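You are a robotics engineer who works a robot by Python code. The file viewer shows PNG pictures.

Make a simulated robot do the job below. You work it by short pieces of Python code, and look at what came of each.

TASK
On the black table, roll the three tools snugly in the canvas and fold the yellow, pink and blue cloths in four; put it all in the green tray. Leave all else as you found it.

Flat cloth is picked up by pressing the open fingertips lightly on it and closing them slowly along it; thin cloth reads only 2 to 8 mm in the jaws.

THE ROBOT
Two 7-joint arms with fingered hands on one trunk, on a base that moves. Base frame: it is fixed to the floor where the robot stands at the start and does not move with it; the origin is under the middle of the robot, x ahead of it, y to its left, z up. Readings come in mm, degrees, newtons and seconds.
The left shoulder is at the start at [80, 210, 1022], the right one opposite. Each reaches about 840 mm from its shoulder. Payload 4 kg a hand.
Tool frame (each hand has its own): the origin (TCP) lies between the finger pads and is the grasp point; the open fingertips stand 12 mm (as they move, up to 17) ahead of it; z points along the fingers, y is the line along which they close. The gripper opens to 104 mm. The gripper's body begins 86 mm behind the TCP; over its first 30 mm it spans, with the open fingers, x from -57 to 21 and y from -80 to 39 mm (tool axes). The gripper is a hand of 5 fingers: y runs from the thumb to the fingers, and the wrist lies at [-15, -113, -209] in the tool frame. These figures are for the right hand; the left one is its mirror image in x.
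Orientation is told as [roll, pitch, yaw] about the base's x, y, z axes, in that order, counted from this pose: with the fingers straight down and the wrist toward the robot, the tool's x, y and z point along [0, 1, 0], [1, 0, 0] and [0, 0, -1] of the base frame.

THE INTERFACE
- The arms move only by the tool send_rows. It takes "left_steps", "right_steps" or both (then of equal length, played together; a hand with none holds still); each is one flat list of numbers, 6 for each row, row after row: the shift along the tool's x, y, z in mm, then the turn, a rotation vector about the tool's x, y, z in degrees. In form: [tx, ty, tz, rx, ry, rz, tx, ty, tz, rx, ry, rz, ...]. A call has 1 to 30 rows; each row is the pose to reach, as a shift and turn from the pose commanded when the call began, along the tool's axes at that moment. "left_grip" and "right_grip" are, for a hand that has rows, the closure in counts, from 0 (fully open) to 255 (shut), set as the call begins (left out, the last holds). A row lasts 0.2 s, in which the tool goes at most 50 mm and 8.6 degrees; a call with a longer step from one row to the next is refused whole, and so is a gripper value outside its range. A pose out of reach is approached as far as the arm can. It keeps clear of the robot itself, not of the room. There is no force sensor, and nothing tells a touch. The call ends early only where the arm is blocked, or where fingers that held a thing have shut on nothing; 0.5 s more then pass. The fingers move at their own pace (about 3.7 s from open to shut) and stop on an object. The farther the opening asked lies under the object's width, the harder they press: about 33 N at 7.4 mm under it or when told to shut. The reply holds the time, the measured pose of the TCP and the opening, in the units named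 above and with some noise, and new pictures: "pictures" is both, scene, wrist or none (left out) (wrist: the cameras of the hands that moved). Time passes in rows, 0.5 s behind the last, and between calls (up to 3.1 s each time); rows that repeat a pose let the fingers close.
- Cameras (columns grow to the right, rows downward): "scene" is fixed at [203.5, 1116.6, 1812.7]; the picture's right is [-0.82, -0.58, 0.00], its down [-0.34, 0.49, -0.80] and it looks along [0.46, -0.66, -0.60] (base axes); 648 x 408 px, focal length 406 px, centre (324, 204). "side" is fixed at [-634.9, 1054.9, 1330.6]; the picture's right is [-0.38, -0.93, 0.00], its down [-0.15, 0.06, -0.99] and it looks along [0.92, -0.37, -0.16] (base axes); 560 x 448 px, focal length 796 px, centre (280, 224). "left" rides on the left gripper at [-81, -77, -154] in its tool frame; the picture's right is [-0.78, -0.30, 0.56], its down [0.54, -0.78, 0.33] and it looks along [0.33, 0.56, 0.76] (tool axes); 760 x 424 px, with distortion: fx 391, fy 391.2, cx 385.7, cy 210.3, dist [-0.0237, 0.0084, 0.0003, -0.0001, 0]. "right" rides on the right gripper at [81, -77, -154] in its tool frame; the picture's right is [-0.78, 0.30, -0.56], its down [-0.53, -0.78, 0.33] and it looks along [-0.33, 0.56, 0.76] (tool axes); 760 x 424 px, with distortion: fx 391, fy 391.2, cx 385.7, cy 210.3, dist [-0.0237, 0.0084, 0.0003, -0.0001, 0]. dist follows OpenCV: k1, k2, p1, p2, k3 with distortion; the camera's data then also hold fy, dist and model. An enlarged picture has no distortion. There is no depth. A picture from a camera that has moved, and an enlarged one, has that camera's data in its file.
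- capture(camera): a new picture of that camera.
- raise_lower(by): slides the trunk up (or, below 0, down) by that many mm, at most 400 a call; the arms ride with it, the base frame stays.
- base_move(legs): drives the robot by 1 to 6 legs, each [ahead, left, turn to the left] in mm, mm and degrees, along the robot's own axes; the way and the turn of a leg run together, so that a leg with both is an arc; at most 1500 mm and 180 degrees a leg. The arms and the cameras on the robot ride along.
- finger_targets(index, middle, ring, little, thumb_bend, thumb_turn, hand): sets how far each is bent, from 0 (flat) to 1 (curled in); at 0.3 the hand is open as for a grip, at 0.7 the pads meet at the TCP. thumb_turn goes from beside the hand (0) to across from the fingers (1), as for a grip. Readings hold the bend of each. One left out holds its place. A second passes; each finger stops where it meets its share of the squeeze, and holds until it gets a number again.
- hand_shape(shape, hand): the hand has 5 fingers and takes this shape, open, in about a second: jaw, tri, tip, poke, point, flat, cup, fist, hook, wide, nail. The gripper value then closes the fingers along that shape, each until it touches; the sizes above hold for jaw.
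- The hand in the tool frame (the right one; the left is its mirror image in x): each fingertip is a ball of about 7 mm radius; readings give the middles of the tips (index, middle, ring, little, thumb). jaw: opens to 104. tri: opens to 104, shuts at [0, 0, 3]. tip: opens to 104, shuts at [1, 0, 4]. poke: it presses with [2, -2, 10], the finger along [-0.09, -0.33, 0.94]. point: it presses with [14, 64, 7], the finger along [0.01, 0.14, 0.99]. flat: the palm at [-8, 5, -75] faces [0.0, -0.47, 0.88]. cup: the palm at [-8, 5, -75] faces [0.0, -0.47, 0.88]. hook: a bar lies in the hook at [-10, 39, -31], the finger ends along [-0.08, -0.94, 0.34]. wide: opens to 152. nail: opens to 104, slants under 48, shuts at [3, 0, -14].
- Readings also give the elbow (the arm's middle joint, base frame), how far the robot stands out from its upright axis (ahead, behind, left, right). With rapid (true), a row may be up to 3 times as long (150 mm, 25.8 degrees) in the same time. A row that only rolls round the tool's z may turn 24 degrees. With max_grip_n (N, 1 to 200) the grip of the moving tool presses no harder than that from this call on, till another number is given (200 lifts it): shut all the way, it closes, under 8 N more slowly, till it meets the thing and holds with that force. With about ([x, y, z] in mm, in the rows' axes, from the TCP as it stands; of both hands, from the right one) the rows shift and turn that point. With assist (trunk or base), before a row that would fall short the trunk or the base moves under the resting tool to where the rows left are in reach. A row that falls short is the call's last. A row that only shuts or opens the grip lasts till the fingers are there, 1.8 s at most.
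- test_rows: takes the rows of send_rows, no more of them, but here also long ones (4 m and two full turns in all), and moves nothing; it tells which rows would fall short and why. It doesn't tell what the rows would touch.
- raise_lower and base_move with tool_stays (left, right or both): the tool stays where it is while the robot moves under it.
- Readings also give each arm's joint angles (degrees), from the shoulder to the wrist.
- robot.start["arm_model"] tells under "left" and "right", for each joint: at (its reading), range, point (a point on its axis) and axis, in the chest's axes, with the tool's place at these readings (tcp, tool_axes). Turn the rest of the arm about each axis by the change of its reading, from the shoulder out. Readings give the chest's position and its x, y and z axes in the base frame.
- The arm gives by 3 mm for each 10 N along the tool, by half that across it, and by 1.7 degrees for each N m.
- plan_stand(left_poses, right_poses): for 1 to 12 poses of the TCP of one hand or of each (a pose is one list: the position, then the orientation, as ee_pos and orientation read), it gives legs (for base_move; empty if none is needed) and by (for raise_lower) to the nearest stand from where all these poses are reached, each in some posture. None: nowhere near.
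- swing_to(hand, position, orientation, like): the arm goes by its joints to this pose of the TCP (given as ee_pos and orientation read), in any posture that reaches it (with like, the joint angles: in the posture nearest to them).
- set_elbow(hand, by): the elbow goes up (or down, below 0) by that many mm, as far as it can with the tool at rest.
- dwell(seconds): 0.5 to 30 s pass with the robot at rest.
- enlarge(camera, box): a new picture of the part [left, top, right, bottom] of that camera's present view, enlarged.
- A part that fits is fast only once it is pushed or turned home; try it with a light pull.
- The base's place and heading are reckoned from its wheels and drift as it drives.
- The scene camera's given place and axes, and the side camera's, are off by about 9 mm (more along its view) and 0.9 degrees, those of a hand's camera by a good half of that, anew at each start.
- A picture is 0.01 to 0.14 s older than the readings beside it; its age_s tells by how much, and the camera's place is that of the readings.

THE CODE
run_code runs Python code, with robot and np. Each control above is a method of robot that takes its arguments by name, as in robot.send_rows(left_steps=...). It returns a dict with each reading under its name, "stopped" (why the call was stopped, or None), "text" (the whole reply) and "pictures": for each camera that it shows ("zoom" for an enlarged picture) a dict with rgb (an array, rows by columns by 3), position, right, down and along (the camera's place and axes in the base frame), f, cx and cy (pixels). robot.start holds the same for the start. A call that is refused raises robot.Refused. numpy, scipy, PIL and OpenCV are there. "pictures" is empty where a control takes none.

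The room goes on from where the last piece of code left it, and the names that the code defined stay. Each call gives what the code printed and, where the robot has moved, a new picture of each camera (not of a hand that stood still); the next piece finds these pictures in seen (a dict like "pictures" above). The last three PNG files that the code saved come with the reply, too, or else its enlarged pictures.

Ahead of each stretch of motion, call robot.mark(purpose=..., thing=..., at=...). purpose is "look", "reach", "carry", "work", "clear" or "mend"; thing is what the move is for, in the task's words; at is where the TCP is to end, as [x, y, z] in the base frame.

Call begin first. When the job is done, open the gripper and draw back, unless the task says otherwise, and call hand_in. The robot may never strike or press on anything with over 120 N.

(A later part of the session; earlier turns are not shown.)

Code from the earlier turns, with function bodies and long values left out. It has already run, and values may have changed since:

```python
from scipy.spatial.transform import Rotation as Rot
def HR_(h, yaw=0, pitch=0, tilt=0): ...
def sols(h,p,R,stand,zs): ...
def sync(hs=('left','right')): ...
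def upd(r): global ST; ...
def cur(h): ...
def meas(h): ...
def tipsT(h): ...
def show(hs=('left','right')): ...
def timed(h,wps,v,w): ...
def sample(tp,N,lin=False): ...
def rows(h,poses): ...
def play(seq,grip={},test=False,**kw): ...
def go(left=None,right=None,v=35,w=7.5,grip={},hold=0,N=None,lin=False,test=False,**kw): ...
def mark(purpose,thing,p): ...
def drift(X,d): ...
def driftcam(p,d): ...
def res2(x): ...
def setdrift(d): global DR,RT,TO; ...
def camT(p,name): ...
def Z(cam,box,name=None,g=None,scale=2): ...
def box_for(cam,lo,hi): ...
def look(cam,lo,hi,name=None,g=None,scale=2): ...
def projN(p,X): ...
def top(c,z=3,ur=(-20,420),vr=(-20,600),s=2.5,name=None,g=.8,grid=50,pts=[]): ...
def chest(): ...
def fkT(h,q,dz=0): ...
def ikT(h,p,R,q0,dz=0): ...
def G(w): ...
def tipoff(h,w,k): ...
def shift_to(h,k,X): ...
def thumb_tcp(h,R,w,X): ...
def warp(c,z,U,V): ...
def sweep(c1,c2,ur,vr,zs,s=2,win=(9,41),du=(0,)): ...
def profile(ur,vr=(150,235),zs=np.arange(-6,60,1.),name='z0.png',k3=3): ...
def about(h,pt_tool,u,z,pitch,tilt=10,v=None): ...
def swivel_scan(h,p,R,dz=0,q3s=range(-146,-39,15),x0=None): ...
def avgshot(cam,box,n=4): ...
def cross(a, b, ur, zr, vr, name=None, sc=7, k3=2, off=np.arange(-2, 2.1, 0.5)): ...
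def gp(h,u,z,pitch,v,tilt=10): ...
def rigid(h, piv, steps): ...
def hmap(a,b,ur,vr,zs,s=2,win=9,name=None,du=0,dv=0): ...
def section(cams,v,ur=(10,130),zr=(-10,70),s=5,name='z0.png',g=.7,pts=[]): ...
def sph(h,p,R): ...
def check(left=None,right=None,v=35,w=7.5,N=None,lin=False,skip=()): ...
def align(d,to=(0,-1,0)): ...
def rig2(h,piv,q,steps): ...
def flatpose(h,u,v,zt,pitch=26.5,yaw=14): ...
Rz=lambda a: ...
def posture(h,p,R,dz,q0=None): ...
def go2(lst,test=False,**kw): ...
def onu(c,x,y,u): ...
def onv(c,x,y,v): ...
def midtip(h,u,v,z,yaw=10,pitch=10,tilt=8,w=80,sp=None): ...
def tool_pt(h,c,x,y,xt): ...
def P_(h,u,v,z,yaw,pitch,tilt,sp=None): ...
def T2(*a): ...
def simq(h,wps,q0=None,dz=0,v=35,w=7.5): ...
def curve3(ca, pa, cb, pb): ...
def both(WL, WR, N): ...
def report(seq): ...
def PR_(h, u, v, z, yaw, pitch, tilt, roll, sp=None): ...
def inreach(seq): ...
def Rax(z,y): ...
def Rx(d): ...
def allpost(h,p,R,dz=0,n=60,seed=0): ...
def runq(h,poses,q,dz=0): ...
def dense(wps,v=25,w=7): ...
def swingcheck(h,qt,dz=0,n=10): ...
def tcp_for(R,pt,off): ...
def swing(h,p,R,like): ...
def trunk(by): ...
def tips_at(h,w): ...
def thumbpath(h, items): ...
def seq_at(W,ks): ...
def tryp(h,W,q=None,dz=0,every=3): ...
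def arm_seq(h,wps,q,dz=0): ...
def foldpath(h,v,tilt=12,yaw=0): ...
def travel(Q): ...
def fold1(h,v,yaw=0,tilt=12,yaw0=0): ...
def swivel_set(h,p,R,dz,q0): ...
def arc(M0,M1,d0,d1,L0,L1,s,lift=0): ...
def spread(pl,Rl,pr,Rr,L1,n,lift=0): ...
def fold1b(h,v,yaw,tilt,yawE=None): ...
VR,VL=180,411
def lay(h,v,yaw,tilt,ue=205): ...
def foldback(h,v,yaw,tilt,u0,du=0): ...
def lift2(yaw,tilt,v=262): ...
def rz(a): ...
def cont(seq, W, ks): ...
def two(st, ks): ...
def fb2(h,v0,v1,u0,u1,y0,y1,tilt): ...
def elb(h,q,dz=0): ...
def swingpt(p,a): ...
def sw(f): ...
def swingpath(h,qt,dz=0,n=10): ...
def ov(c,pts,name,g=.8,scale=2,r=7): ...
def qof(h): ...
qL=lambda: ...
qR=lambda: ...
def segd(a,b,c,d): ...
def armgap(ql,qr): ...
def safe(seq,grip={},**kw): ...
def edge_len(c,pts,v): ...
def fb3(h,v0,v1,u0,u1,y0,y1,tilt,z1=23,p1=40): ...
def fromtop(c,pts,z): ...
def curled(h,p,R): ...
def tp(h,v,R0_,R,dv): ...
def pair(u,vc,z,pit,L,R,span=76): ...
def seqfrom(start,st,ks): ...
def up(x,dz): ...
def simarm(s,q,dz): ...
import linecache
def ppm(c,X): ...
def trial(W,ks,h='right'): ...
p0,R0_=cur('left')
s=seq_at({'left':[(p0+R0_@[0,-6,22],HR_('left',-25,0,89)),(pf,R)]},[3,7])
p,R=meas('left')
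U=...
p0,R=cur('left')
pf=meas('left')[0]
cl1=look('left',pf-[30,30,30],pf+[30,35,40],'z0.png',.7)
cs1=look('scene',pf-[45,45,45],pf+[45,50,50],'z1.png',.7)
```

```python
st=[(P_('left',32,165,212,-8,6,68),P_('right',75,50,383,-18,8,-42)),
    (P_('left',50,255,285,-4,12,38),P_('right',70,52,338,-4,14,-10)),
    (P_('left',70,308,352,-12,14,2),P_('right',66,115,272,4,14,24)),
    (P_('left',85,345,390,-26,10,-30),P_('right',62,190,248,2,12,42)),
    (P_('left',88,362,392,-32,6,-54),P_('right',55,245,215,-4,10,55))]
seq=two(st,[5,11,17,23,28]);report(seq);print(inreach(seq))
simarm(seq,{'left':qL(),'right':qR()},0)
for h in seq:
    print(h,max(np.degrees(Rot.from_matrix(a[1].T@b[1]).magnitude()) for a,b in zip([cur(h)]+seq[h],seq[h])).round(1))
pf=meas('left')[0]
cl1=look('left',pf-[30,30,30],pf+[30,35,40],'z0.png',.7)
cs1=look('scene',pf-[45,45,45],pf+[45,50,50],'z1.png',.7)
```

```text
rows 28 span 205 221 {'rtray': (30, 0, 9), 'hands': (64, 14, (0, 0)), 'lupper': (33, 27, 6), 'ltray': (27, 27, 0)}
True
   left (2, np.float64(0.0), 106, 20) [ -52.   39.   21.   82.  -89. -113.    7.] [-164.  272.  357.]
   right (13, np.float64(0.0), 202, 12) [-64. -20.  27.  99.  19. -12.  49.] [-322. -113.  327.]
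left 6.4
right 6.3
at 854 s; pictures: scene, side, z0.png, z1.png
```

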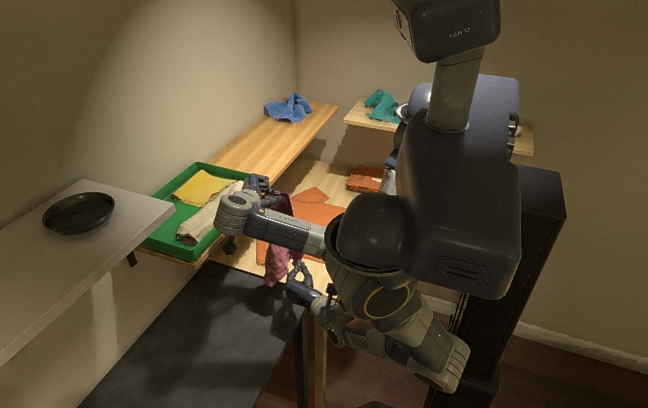

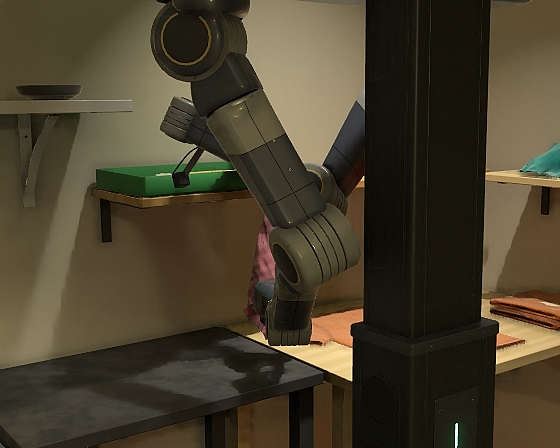

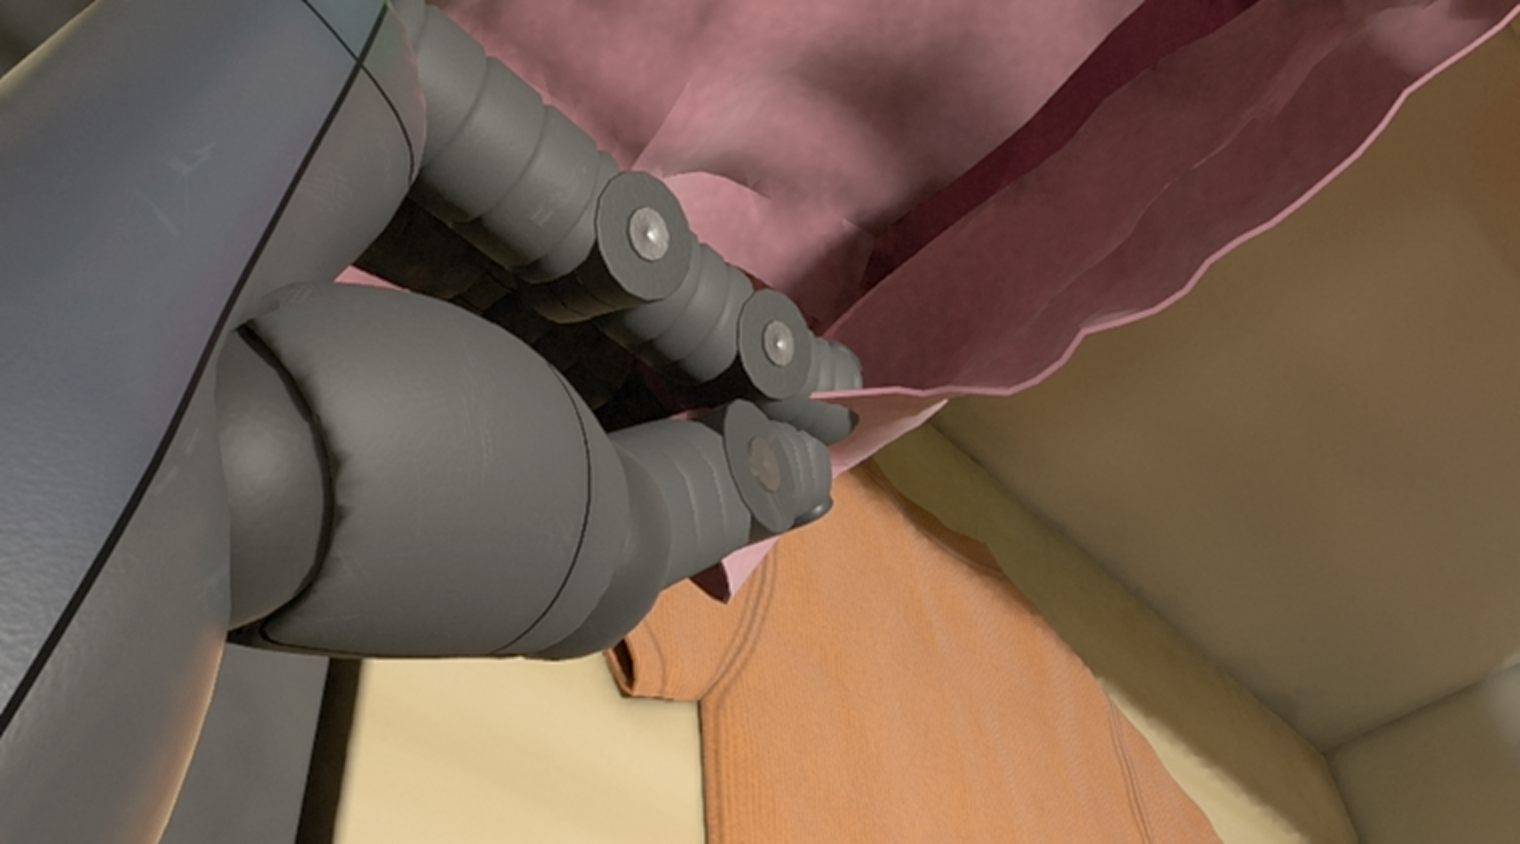

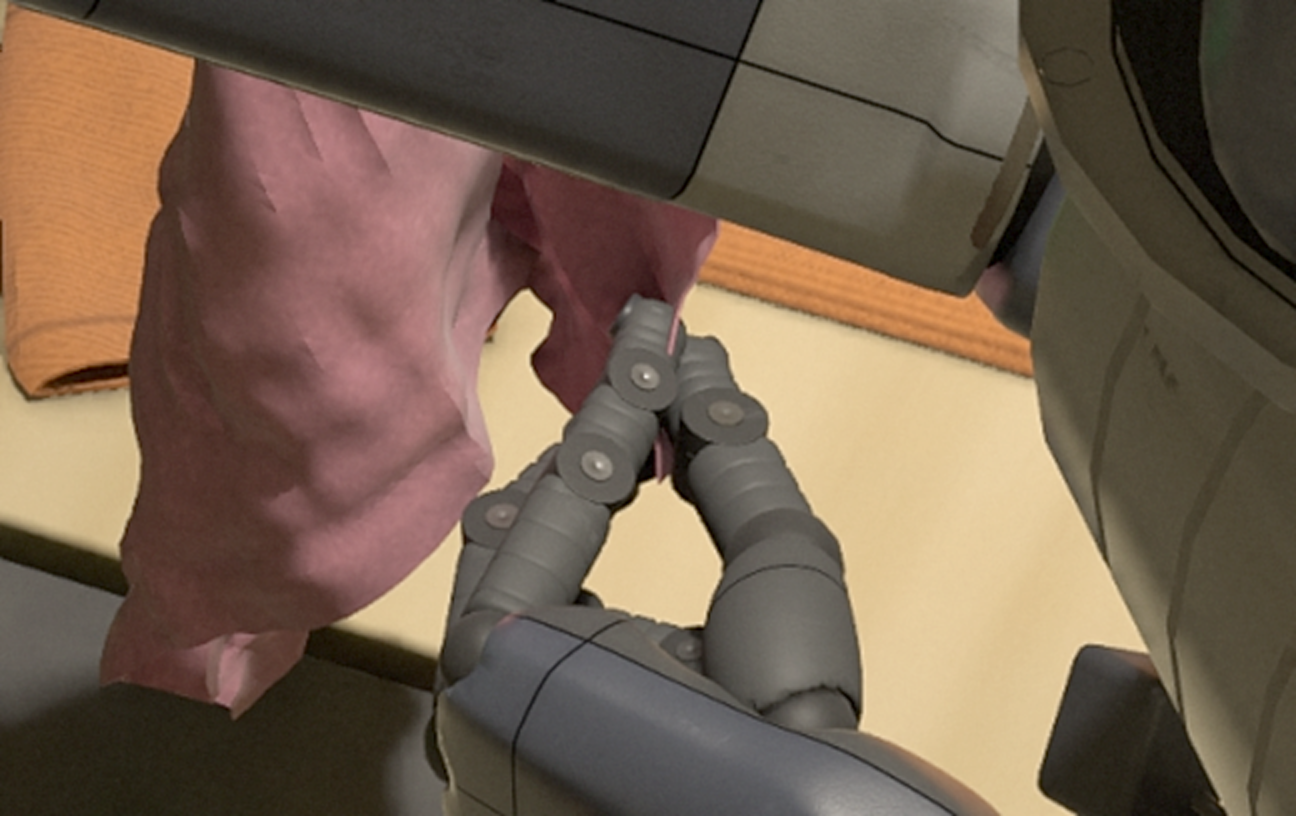

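```python
st=[(P_('left',32,165,212,-8,6,68),P_('right',75,50,383,-18,8,-42)),
    (P_('left',50,255,285,-4,12,38),P_('right',70,52,338,-6,12,-10)),
    (P_('left',68,308,352,-10,14,2),P_('right',66,115,272,-6,10,22)),
    (P_('left',80,345,390,-20,10,-30),P_('right',60,190,248,-12,8,40)),
    (P_('left',82,362,392,-26,4,-56),P_('right',55,245,216,-18,6,52))]
seq=two(st,[5,11,17,23,29]);report(seq)
simarm(seq,{'left':qL(),'right':qR()},0)
mark('work','pink cloth: hand it over to the left hand',st[-1][0][0])
safe(seq);show()
cs=look('scene',(0,220,50),(140,400,330),'z0.png',.7)
cd=look('side',(0,220,30),(140,400,400),'z1.png',.7)
cr=Z('right',[0,0,760,424],'z2.png',.8)
```

```text
rows 29 span 205 221 {'rtray': (30, 0, 9), 'hands': (40, 17, (0, 0)), 'lupper': (42, 28, 6)}
   left (2, np.float64(0.0), 106, 20) [ -51.   35.   16.   86.  -86. -113.    1.] [-171.  287.  346.]
   right (13, np.float64(0.0), 202, 11) [-59. -18.  13. 103. -37. -29. 107.] [-323. -102.  323.]
left t 860.9 pos [ 83.1 362.2 392.4] err [1.1 0.2 0.4] rot err [-0.1  0.2 -0. ] open 0.0 elbow [-162.  299.  345.] q [ -47.   35.   10.   87.  -83. -116.    1.]
right t 860.9 pos [ 56.2 242.9 215.6] err [ 1.2 -2.1 -0.4] rot err [-0.   0.3 -0.2] open 0.0 elbow [-326. -100.  324.] q [-58. -18.  12. 104. -36. -29. 106.]
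at 862 s; pictures: scene, right, left, side, z0.png, z1.png, z2.png
```

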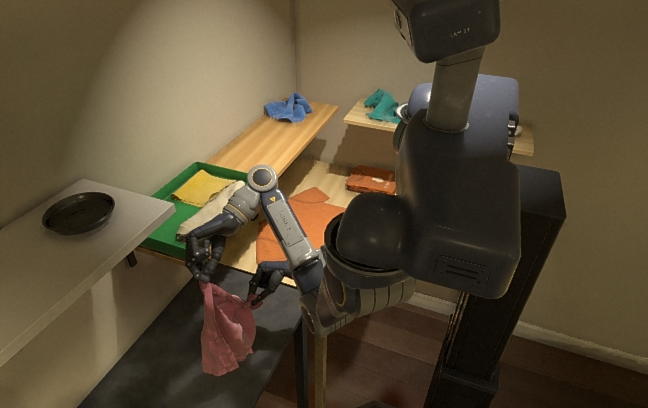

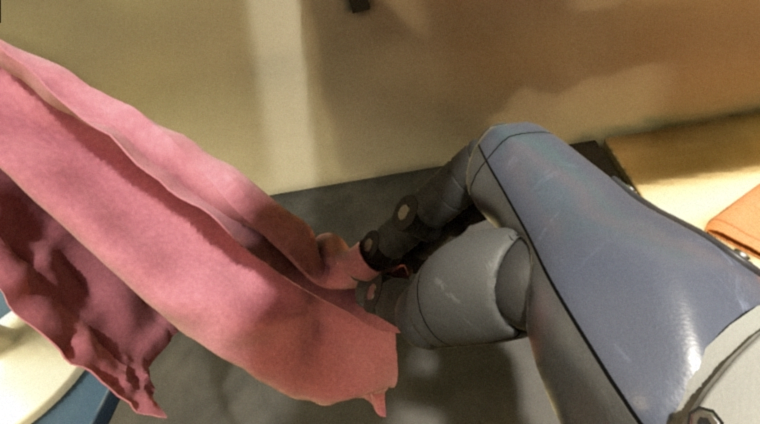

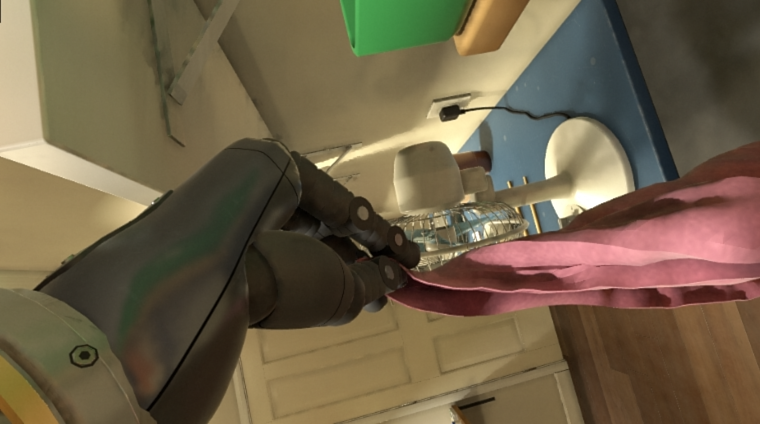

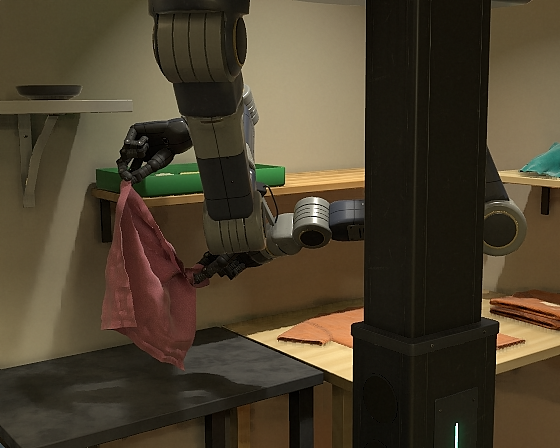

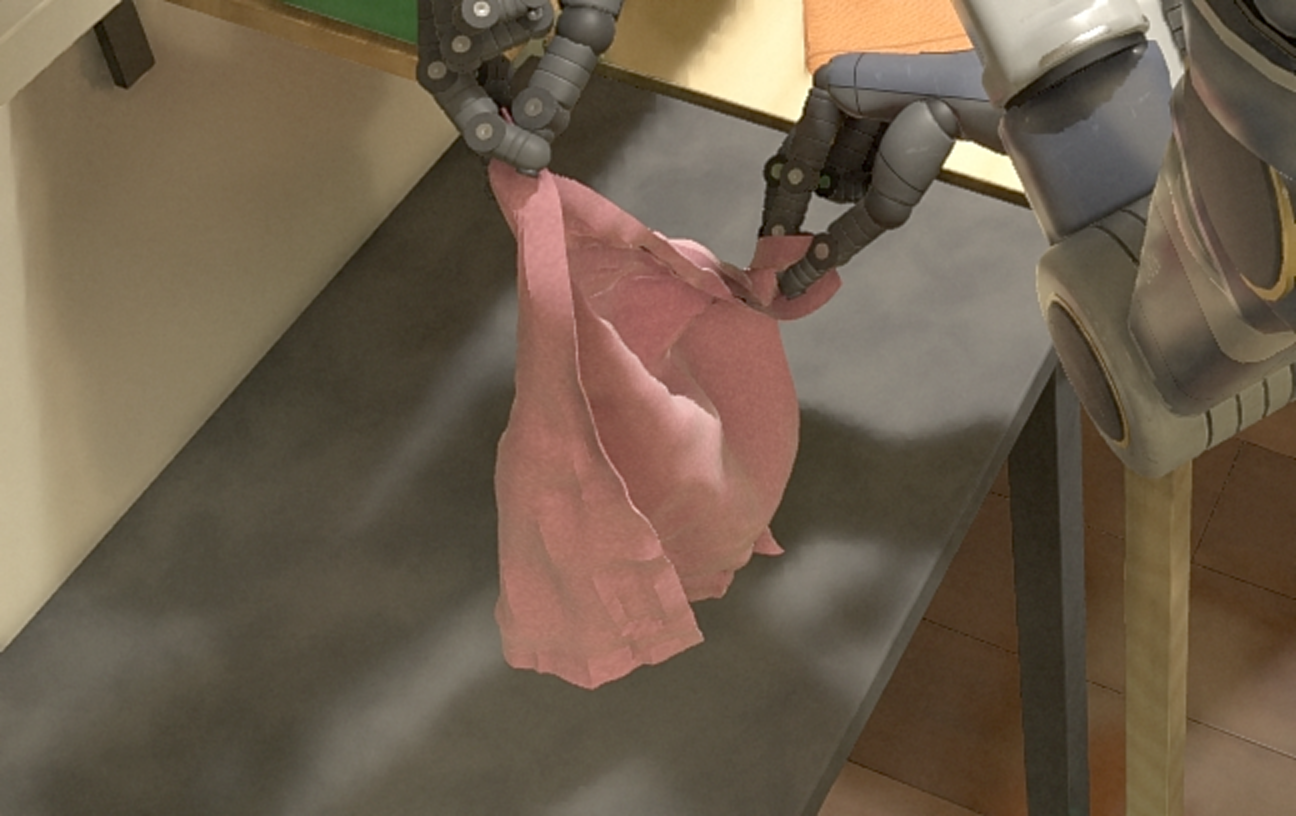

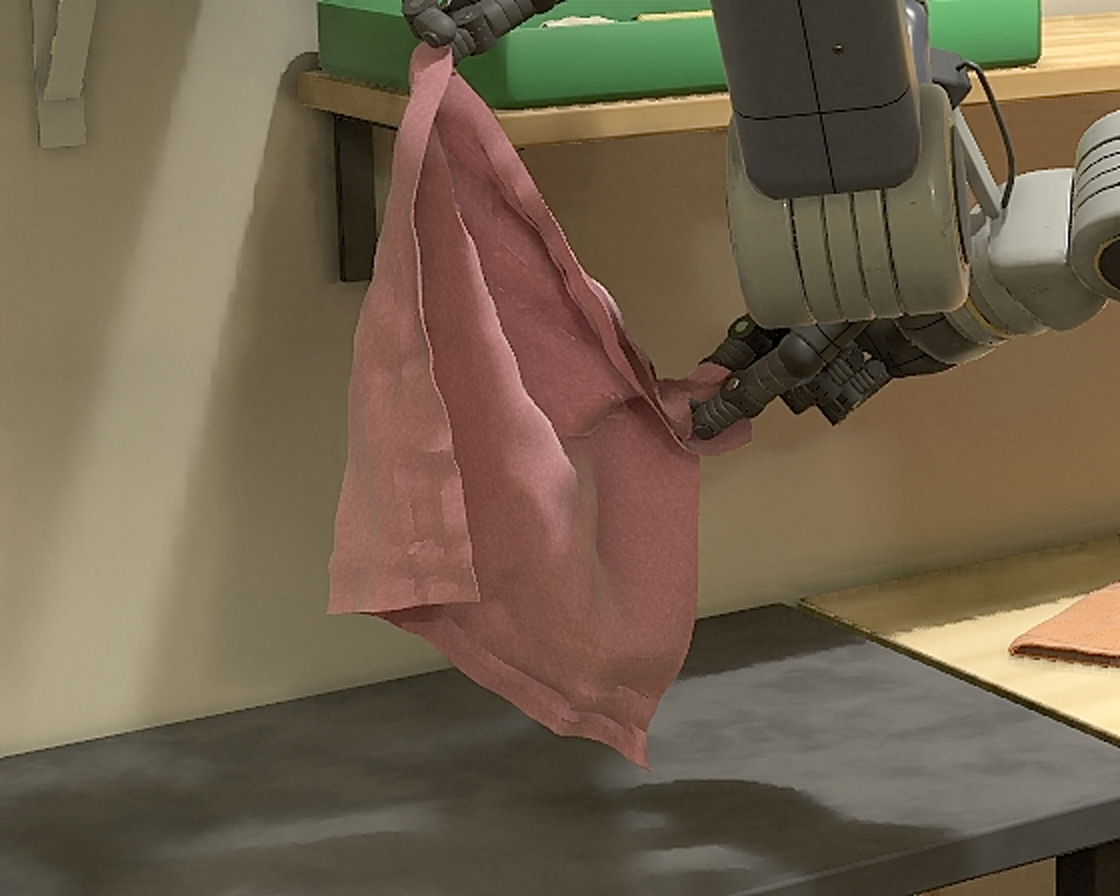

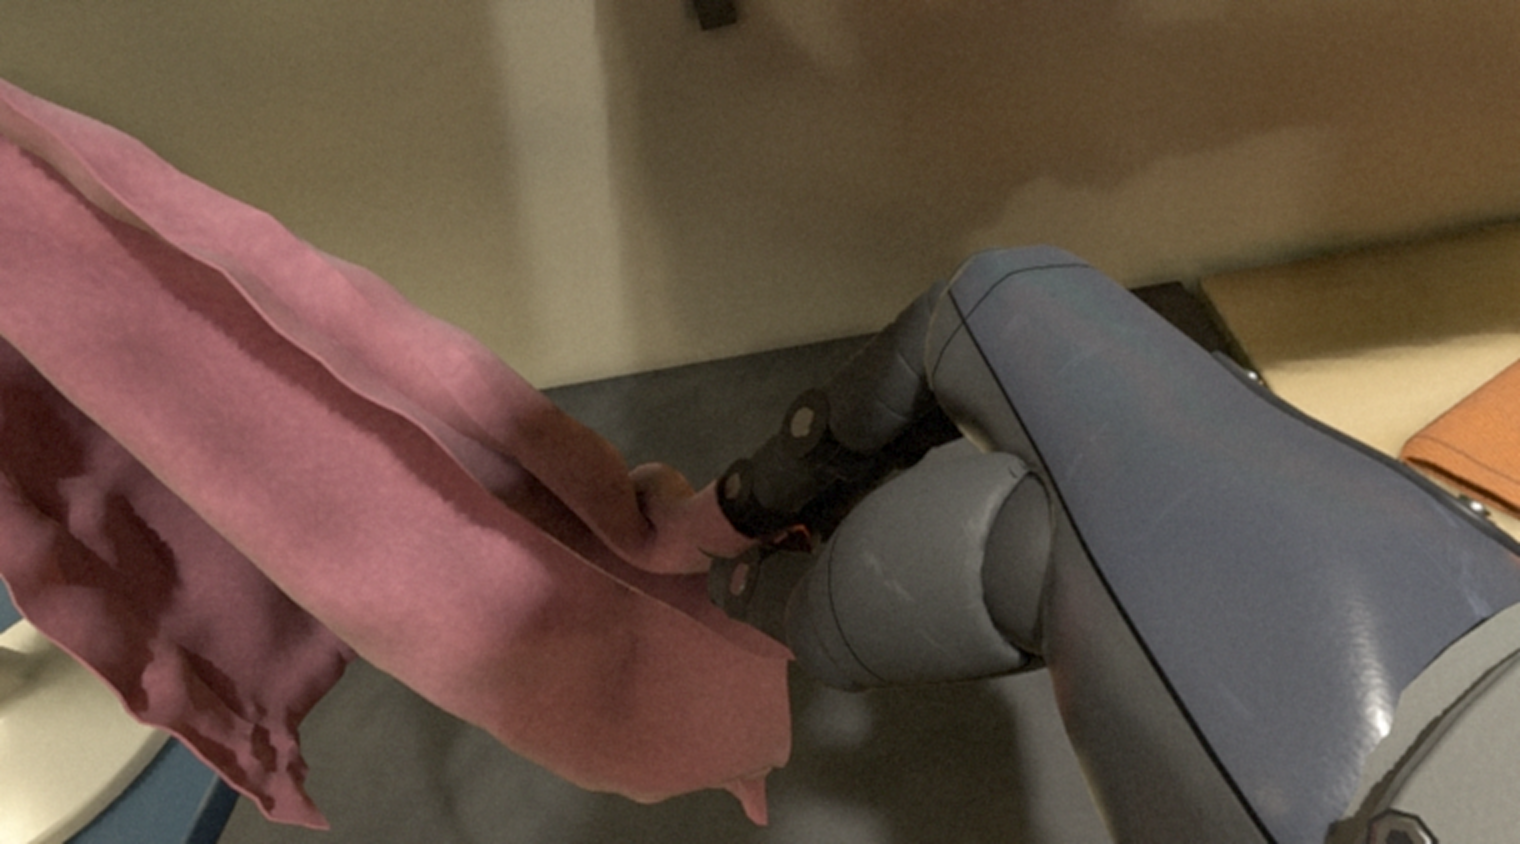

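```python
W=[cur('right'),P_('right',25,195,215,-24,3,75),P_('right',55,280,180,-28,0,90),P_('right',80,262,197,-14,2,84),P_('right',62,224,241,2,7,62),P_('right',36,196,277,10,11,43),P_('right',15,181,298,14,14,27),P_('right',-42,180,282,14,14,27)]
q=qR()
for a,b in zip(W[:-1],W[1:]):
    m=arm_seq('right',[a,b],q,0);q=m[2][-1];print(m[0],m[1],elb('right',q).round())
W=[W[-1]]+[(p+[0,0,0],R) for p,R in lay('right',VR,14,22,228)]
W[0]=(W[0][0]-[0,0,80],W[0][1])
for a,b in zip(W[:-1],W[1:]):
    m=arm_seq('right',[a,b],q,-80);q=m[2][-1];print(m[0],m[1],elb('right',q).round())
```

```text
(34, np.float64(0.0), 151, 21) [ -1. -32. -12.  96. -48.  19. 115.] [-436.  -18.  356.]
(36, np.float64(0.0), 111, 10) [ 38. -24. -48.  67. -27.  38.  94.] [-377.   62.  333.]
(46, np.float64(0.0), 136, 13) [ 15. -13. -30.  75. -53.  30. 125.] [-347.    4.  314.]
(3, np.float64(0.0), 174, 18) [   7.  -14.  -12.   99. -113.   44.  168.] [-353.   -3.  315.]
(2, np.float64(0.0), 143, 9) [  27.  -18.  -27.  117. -138.   61.  170.] [-365.   32.  322.]
(2, np.float64(0.0), 123, 6) [  26.  -23.  -32.  128. -157.   63.  170.] [-387.   39.  332.]
(6, np.float64(0.0), 79, 5) [  19.  -40.  -24.  133. -152.   54.  158.] [-462.   51.  385.]
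(11, np.float64(0.0), 82, 4) [  21.  -35.  -24.  123. -152.   50.  156.] [-440.   48.  366.]
(10, np.float64(0.0), 96, 4) [  25.  -16.  -31.  103. -153.   44.  162.] [-358.   23.  319.]
(5, np.float64(0.0), 176, 5) [  23.    2.  -36.   82. -147.   36.  167.] [-273.  -17.  302.]
(2, np.float64(0.0), 270, 6) [  15.   21.  -37.   60. -137.   28.  169.] [-176.  -43.  316.]
at 862 s; pictures: none, as the robot has not moved
```

```python
def chain(h,W,q,dz=0):
    for a,b in zip(W[:-1],W[1:]):
        m=arm_seq(h,[a,b],q,dz);q=m[2][-1];print('  ',m[0],m[1],elb(h,q).round())
    return q
for mid in[[(45,205,235,-2,12,50),(30,175,228,2,18,66),(25,190,205,-14,10,84)],[(45,205,235,4,12,50),(35,180,228,10,14,68),(30,195,205,-8,8,86)],[(45,205,235,0,8,52),(35,180,225,10,6,72),(30,195,205,-5,2,88)]]:
    print(mid)
    W=[cur('right')]+[P_('right',*x) for x in mid]+[P_('right',55,280,180,-28,0,90),P_('right',80,262,197,-14,2,84),P_('right',62,224,241,2,7,62),P_('right',36,196,277,10,11,43),P_('right',15,181,298,14,14,27)]
    chain('right',W,qR())
```

```text
[(45, 205, 235, -2, 12, 50), (30, 175, 228, 2, 18, 66), (25, 190, 205, -14, 10, 84)]
   (22, np.float64(0.0), 293, 10) [-85. -34.  38. 108. -14. -16.  91.] [-290. -189.  363.]
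   (25, np.float64(0.0), 365, 13) [-79. -38.  38.  94. -11.  22.  93.] [-311. -199.  374.]
   (31, np.float64(0.0), 290, 5) [-57. -27.  20.  81.   2.  35.  85.] [-349. -134.  343.]
   (43, np.float64(0.0), 241, 12) [-38.  -9. -10.  67.  39.  40.  56.] [-313.  -54.  309.]
   (44, np.float64(0.0), 243, 15) [-62. -12.  25.  75.  -3.  22.  93.] [-307.  -77.  313.]
   (4, np.float64(0.0), 288, 11) [-103.  -39.   51.   99.   -8.   -2.  106.] [-231. -206.  377.]
   (2, np.float64(0.0), 435, 13) [-105.  -51.   52.  117.    9.  -22.   82.] [-213. -245.  422.]
   (2, np.float64(0.0), 450, 7) [-105.  -50.   53.  128.    4.  -44.   73.] [-214. -241.  417.]
[(45, 205, 235, 4, 12, 50), (35, 180, 228, 10, 14, 68), (30, 195, 205, -8, 8, 86)]
   (11, np.float64(0.0), 292, 11) [-96. -40.  45. 106.  -6. -11.  90.] [-254. -214.  382.]
   (8, np.float64(0.0), 415, 12) [-98. -45.  46.  89.  -1.  26.  97.] [-242. -230.  399.]
   (13, np.float64(0.0), 335, 5) [-78. -29.  32.  78.   8.  37.  89.] [-305. -163.  347.]
   (36, np.float64(0.0), 257, 13) [-56.  -9.   2.  67.  46.  42.  53.] [-301.  -64.  309.]
   (29, np.float64(0.0), 260, 14) [-78. -14.  35.  75.  12.  23.  82.] [-292.  -95.  315.]
   (4, np.float64(0.0), 310, 7) [-102.  -39.   51.   99.   10.   -2.   87.] [-234. -204.  375.]
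   (2, np.float64(0.0), 424, 6) [-105.  -51.   52.  117.    9.  -22.   82.] [-213. -245.  422.]
   (2, np.float64(0.0), 450, 7) [-105.  -50.   53.  128.    4.  -44.   73.] [-214. -241.  417.]
[(45, 205, 235, 0, 8, 52), (35, 180, 225, 10, 6, 72), (30, 195, 205, -5, 2, 88)]
   (13, np.float64(0.0), 300, 14) [-94. -39.  44. 107.  -4. -15.  92.] [-262. -208.  376.]
   (3, np.float64(0.0), 414, 10) [-104.  -48.   46.   88.    4.   26.  104.] [-219. -237.  411.]
   (7, np.float64(0.0), 358, 4) [-85. -31.  35.  79.  11.  36.  96.] [-286. -178.  354.]
   (30, np.float64(0.0), 260, 13) [-59.  -9.   5.  67.  47.  42.  52.] [-298.  -66.  309.]
   (26, np.float64(0.0), 264, 13) [-81. -15.  37.  75.  16.  23.  80.] [-288.  -98.  316.]
   (4, np.float64(0.0), 315, 6) [-102.  -39.   51.   99.   13.   -2.   83.] [-235. -204.  375.]
   (2, np.float64(0.0), 422, 6) [-104.  -50.   52.  117.   11.  -23.   79.] [-217. -243.  418.]
   (2, np.float64(0.0), 450, 7) [-105.  -50.   53.  128.    4.  -44.   73.] [-214. -241.  417.]
at 862 s; pictures: none, as the robot has not moved
```

```python
p0,R=cur('right')
W=[(p0-2*R[:,2],R),(p0-18*R[:,2],R),P_('right',35,175,255,-14,8,48),P_('right',22,135,262,-10,10,44)]
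s=trial(W,[5,8,12,15])
mark('clear','pink cloth: let its twisted corner fall free',W[-1][0])
safe(s,{'right':G(42)},max_grip_n=20);show(['right'])
cs=look('scene',(0,220,50),(140,400,330),'z0.png',.7)
cd=look('side',(0,220,30),(140,400,400),'z1.png',.7)
cr=Z('right',[0,0,760,424],'z2.png',.8)
```

```text
(22, np.float64(0.0), 272, 4) [[-58.0, -18.0, 12.0, 104.0, -37.0, -29.0, 106.0], [-58.0, -21.0, 13.0, 107.0, -35.0, -29.0, 104.0], [-66.0, -33.0, 25.0, 118.0, -20.0, -29.0, 93.0], [-70.0, -44.0, 30.0, 122.0, -15.0, -26.0, 90.0]]
rows 15 span 212 268 {'hands': (83, 10, (0, 7)), 'lupper': (42, 14, 6)}
max step 19.0
right t 866.5 pos [ 22.8 132.1 261.5] err [ 0.8 -2.9 -0.5] rot err [0.1 0.3 0.1] open 43.6 elbow [-347. -214.  401.] q [-70. -45.  31. 122. -13. -25.  90.]
at 868 s; pictures: scene, right, side, z0.png, z1.png, z2.png
```

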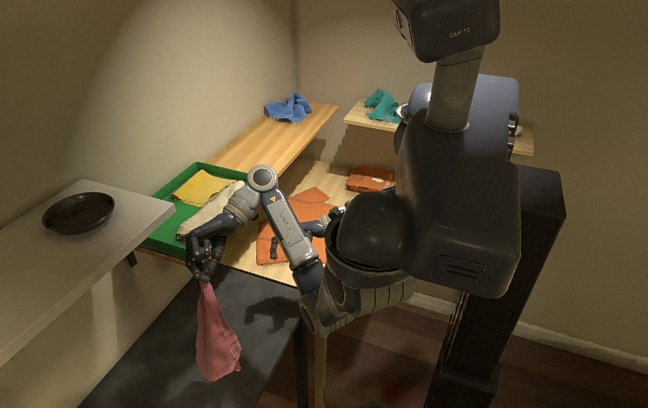

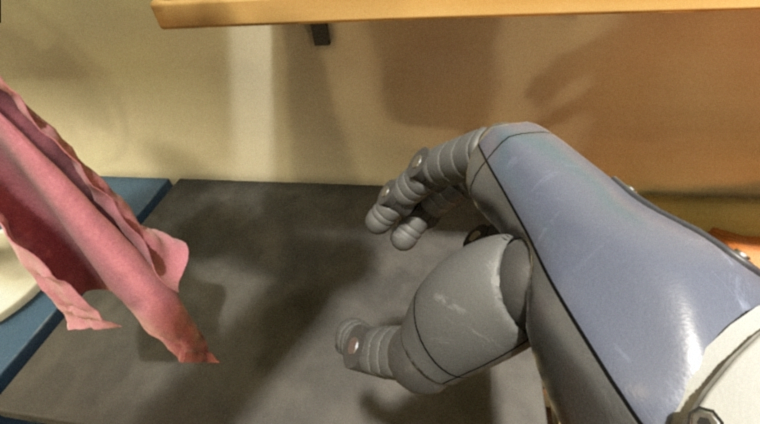

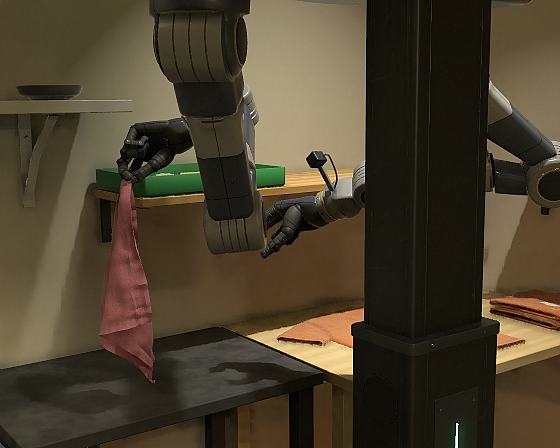

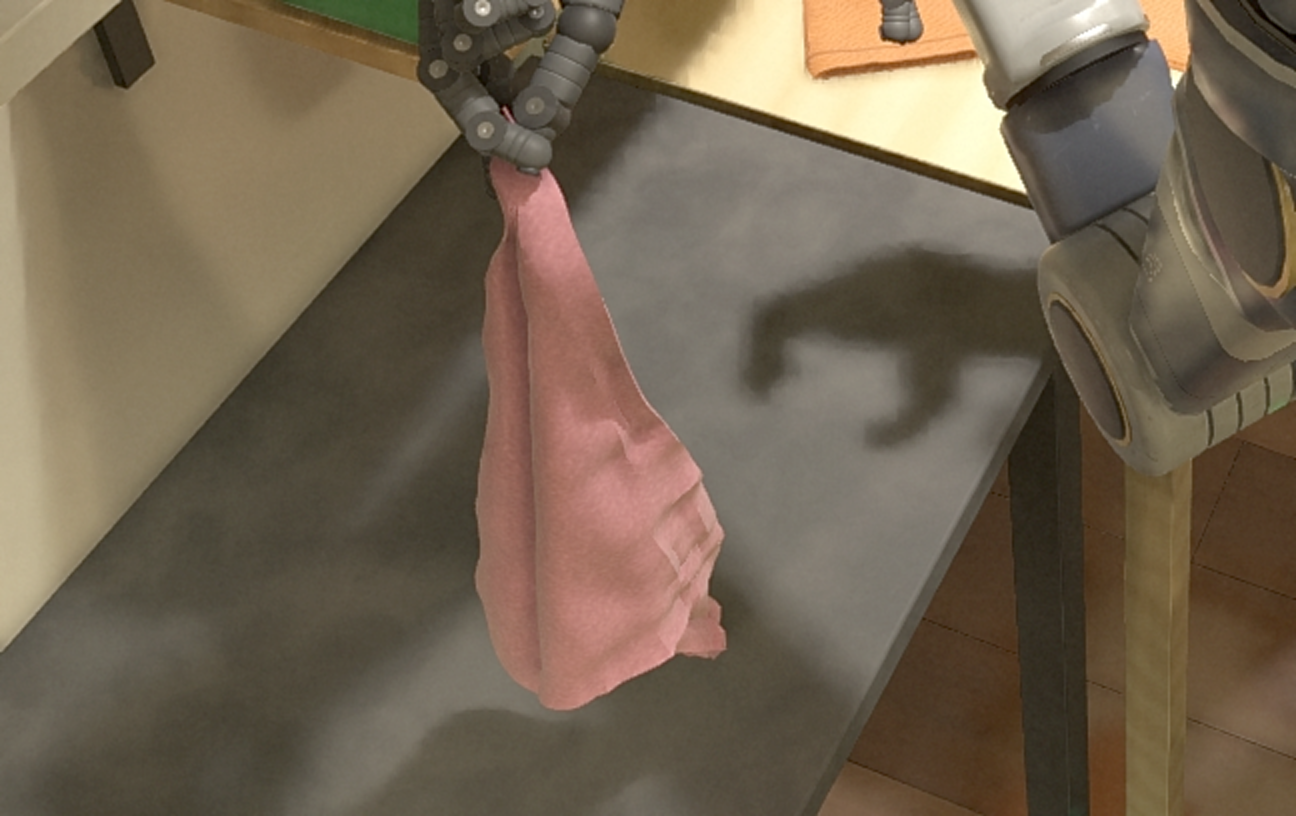

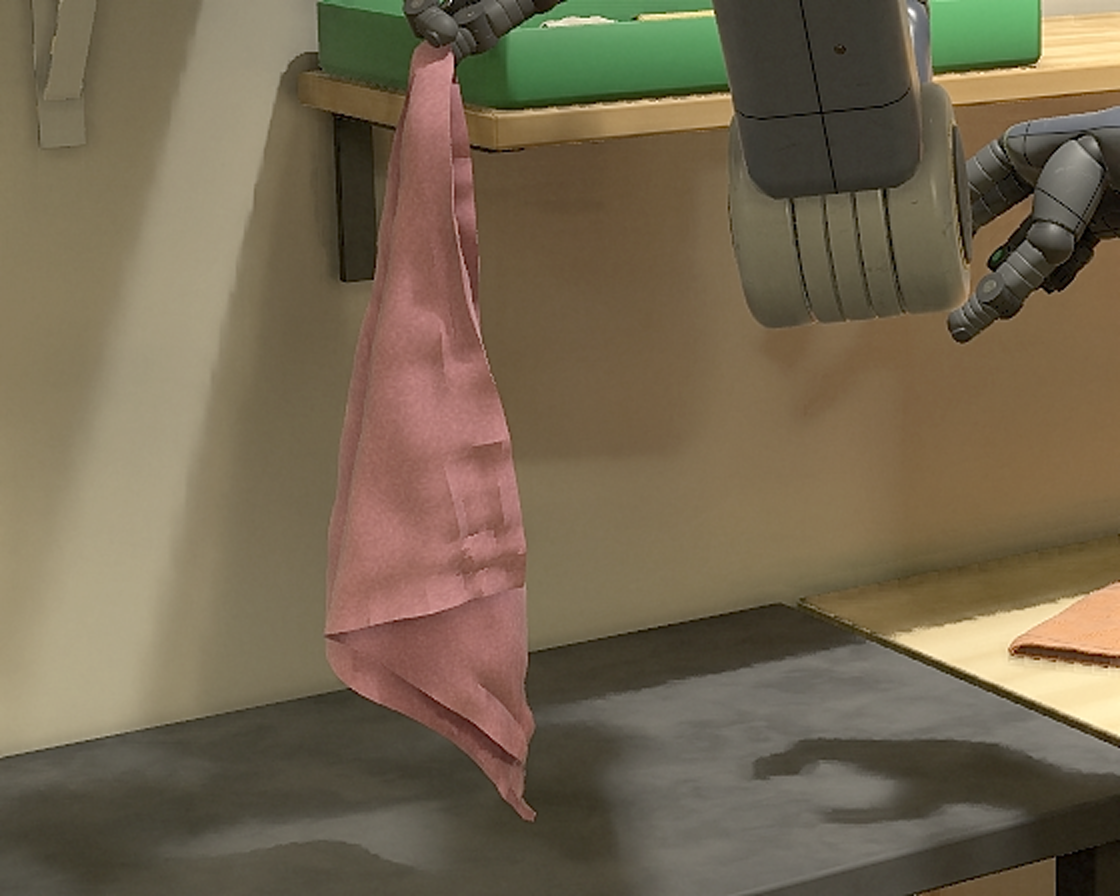

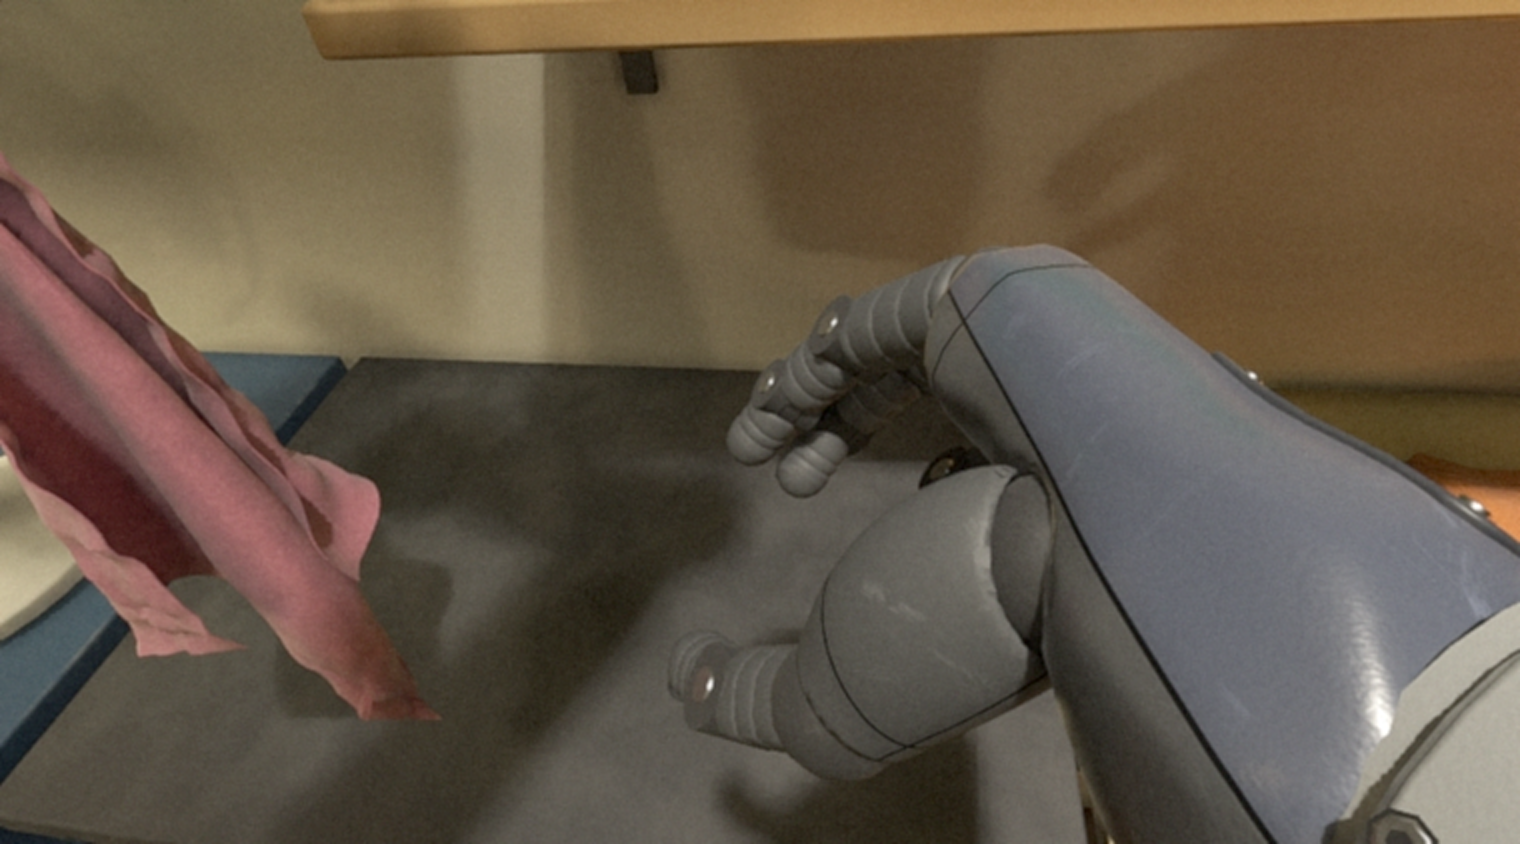

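```python
cr=Z('right',[40,150,260,380],'z0.png',.8)
cl=Z('left',[380,100,760,424],'z1.png',.8)
cs=look('scene',(20,300,30),(170,420,250),'z2.png',.7)
print(cr['position'],cl['position'])
```

```text
[-88.   99.3 409.4] [ 88.  164.1 406.9]
at 869 s; pictures: z0.png, z1.png, z2.png
```

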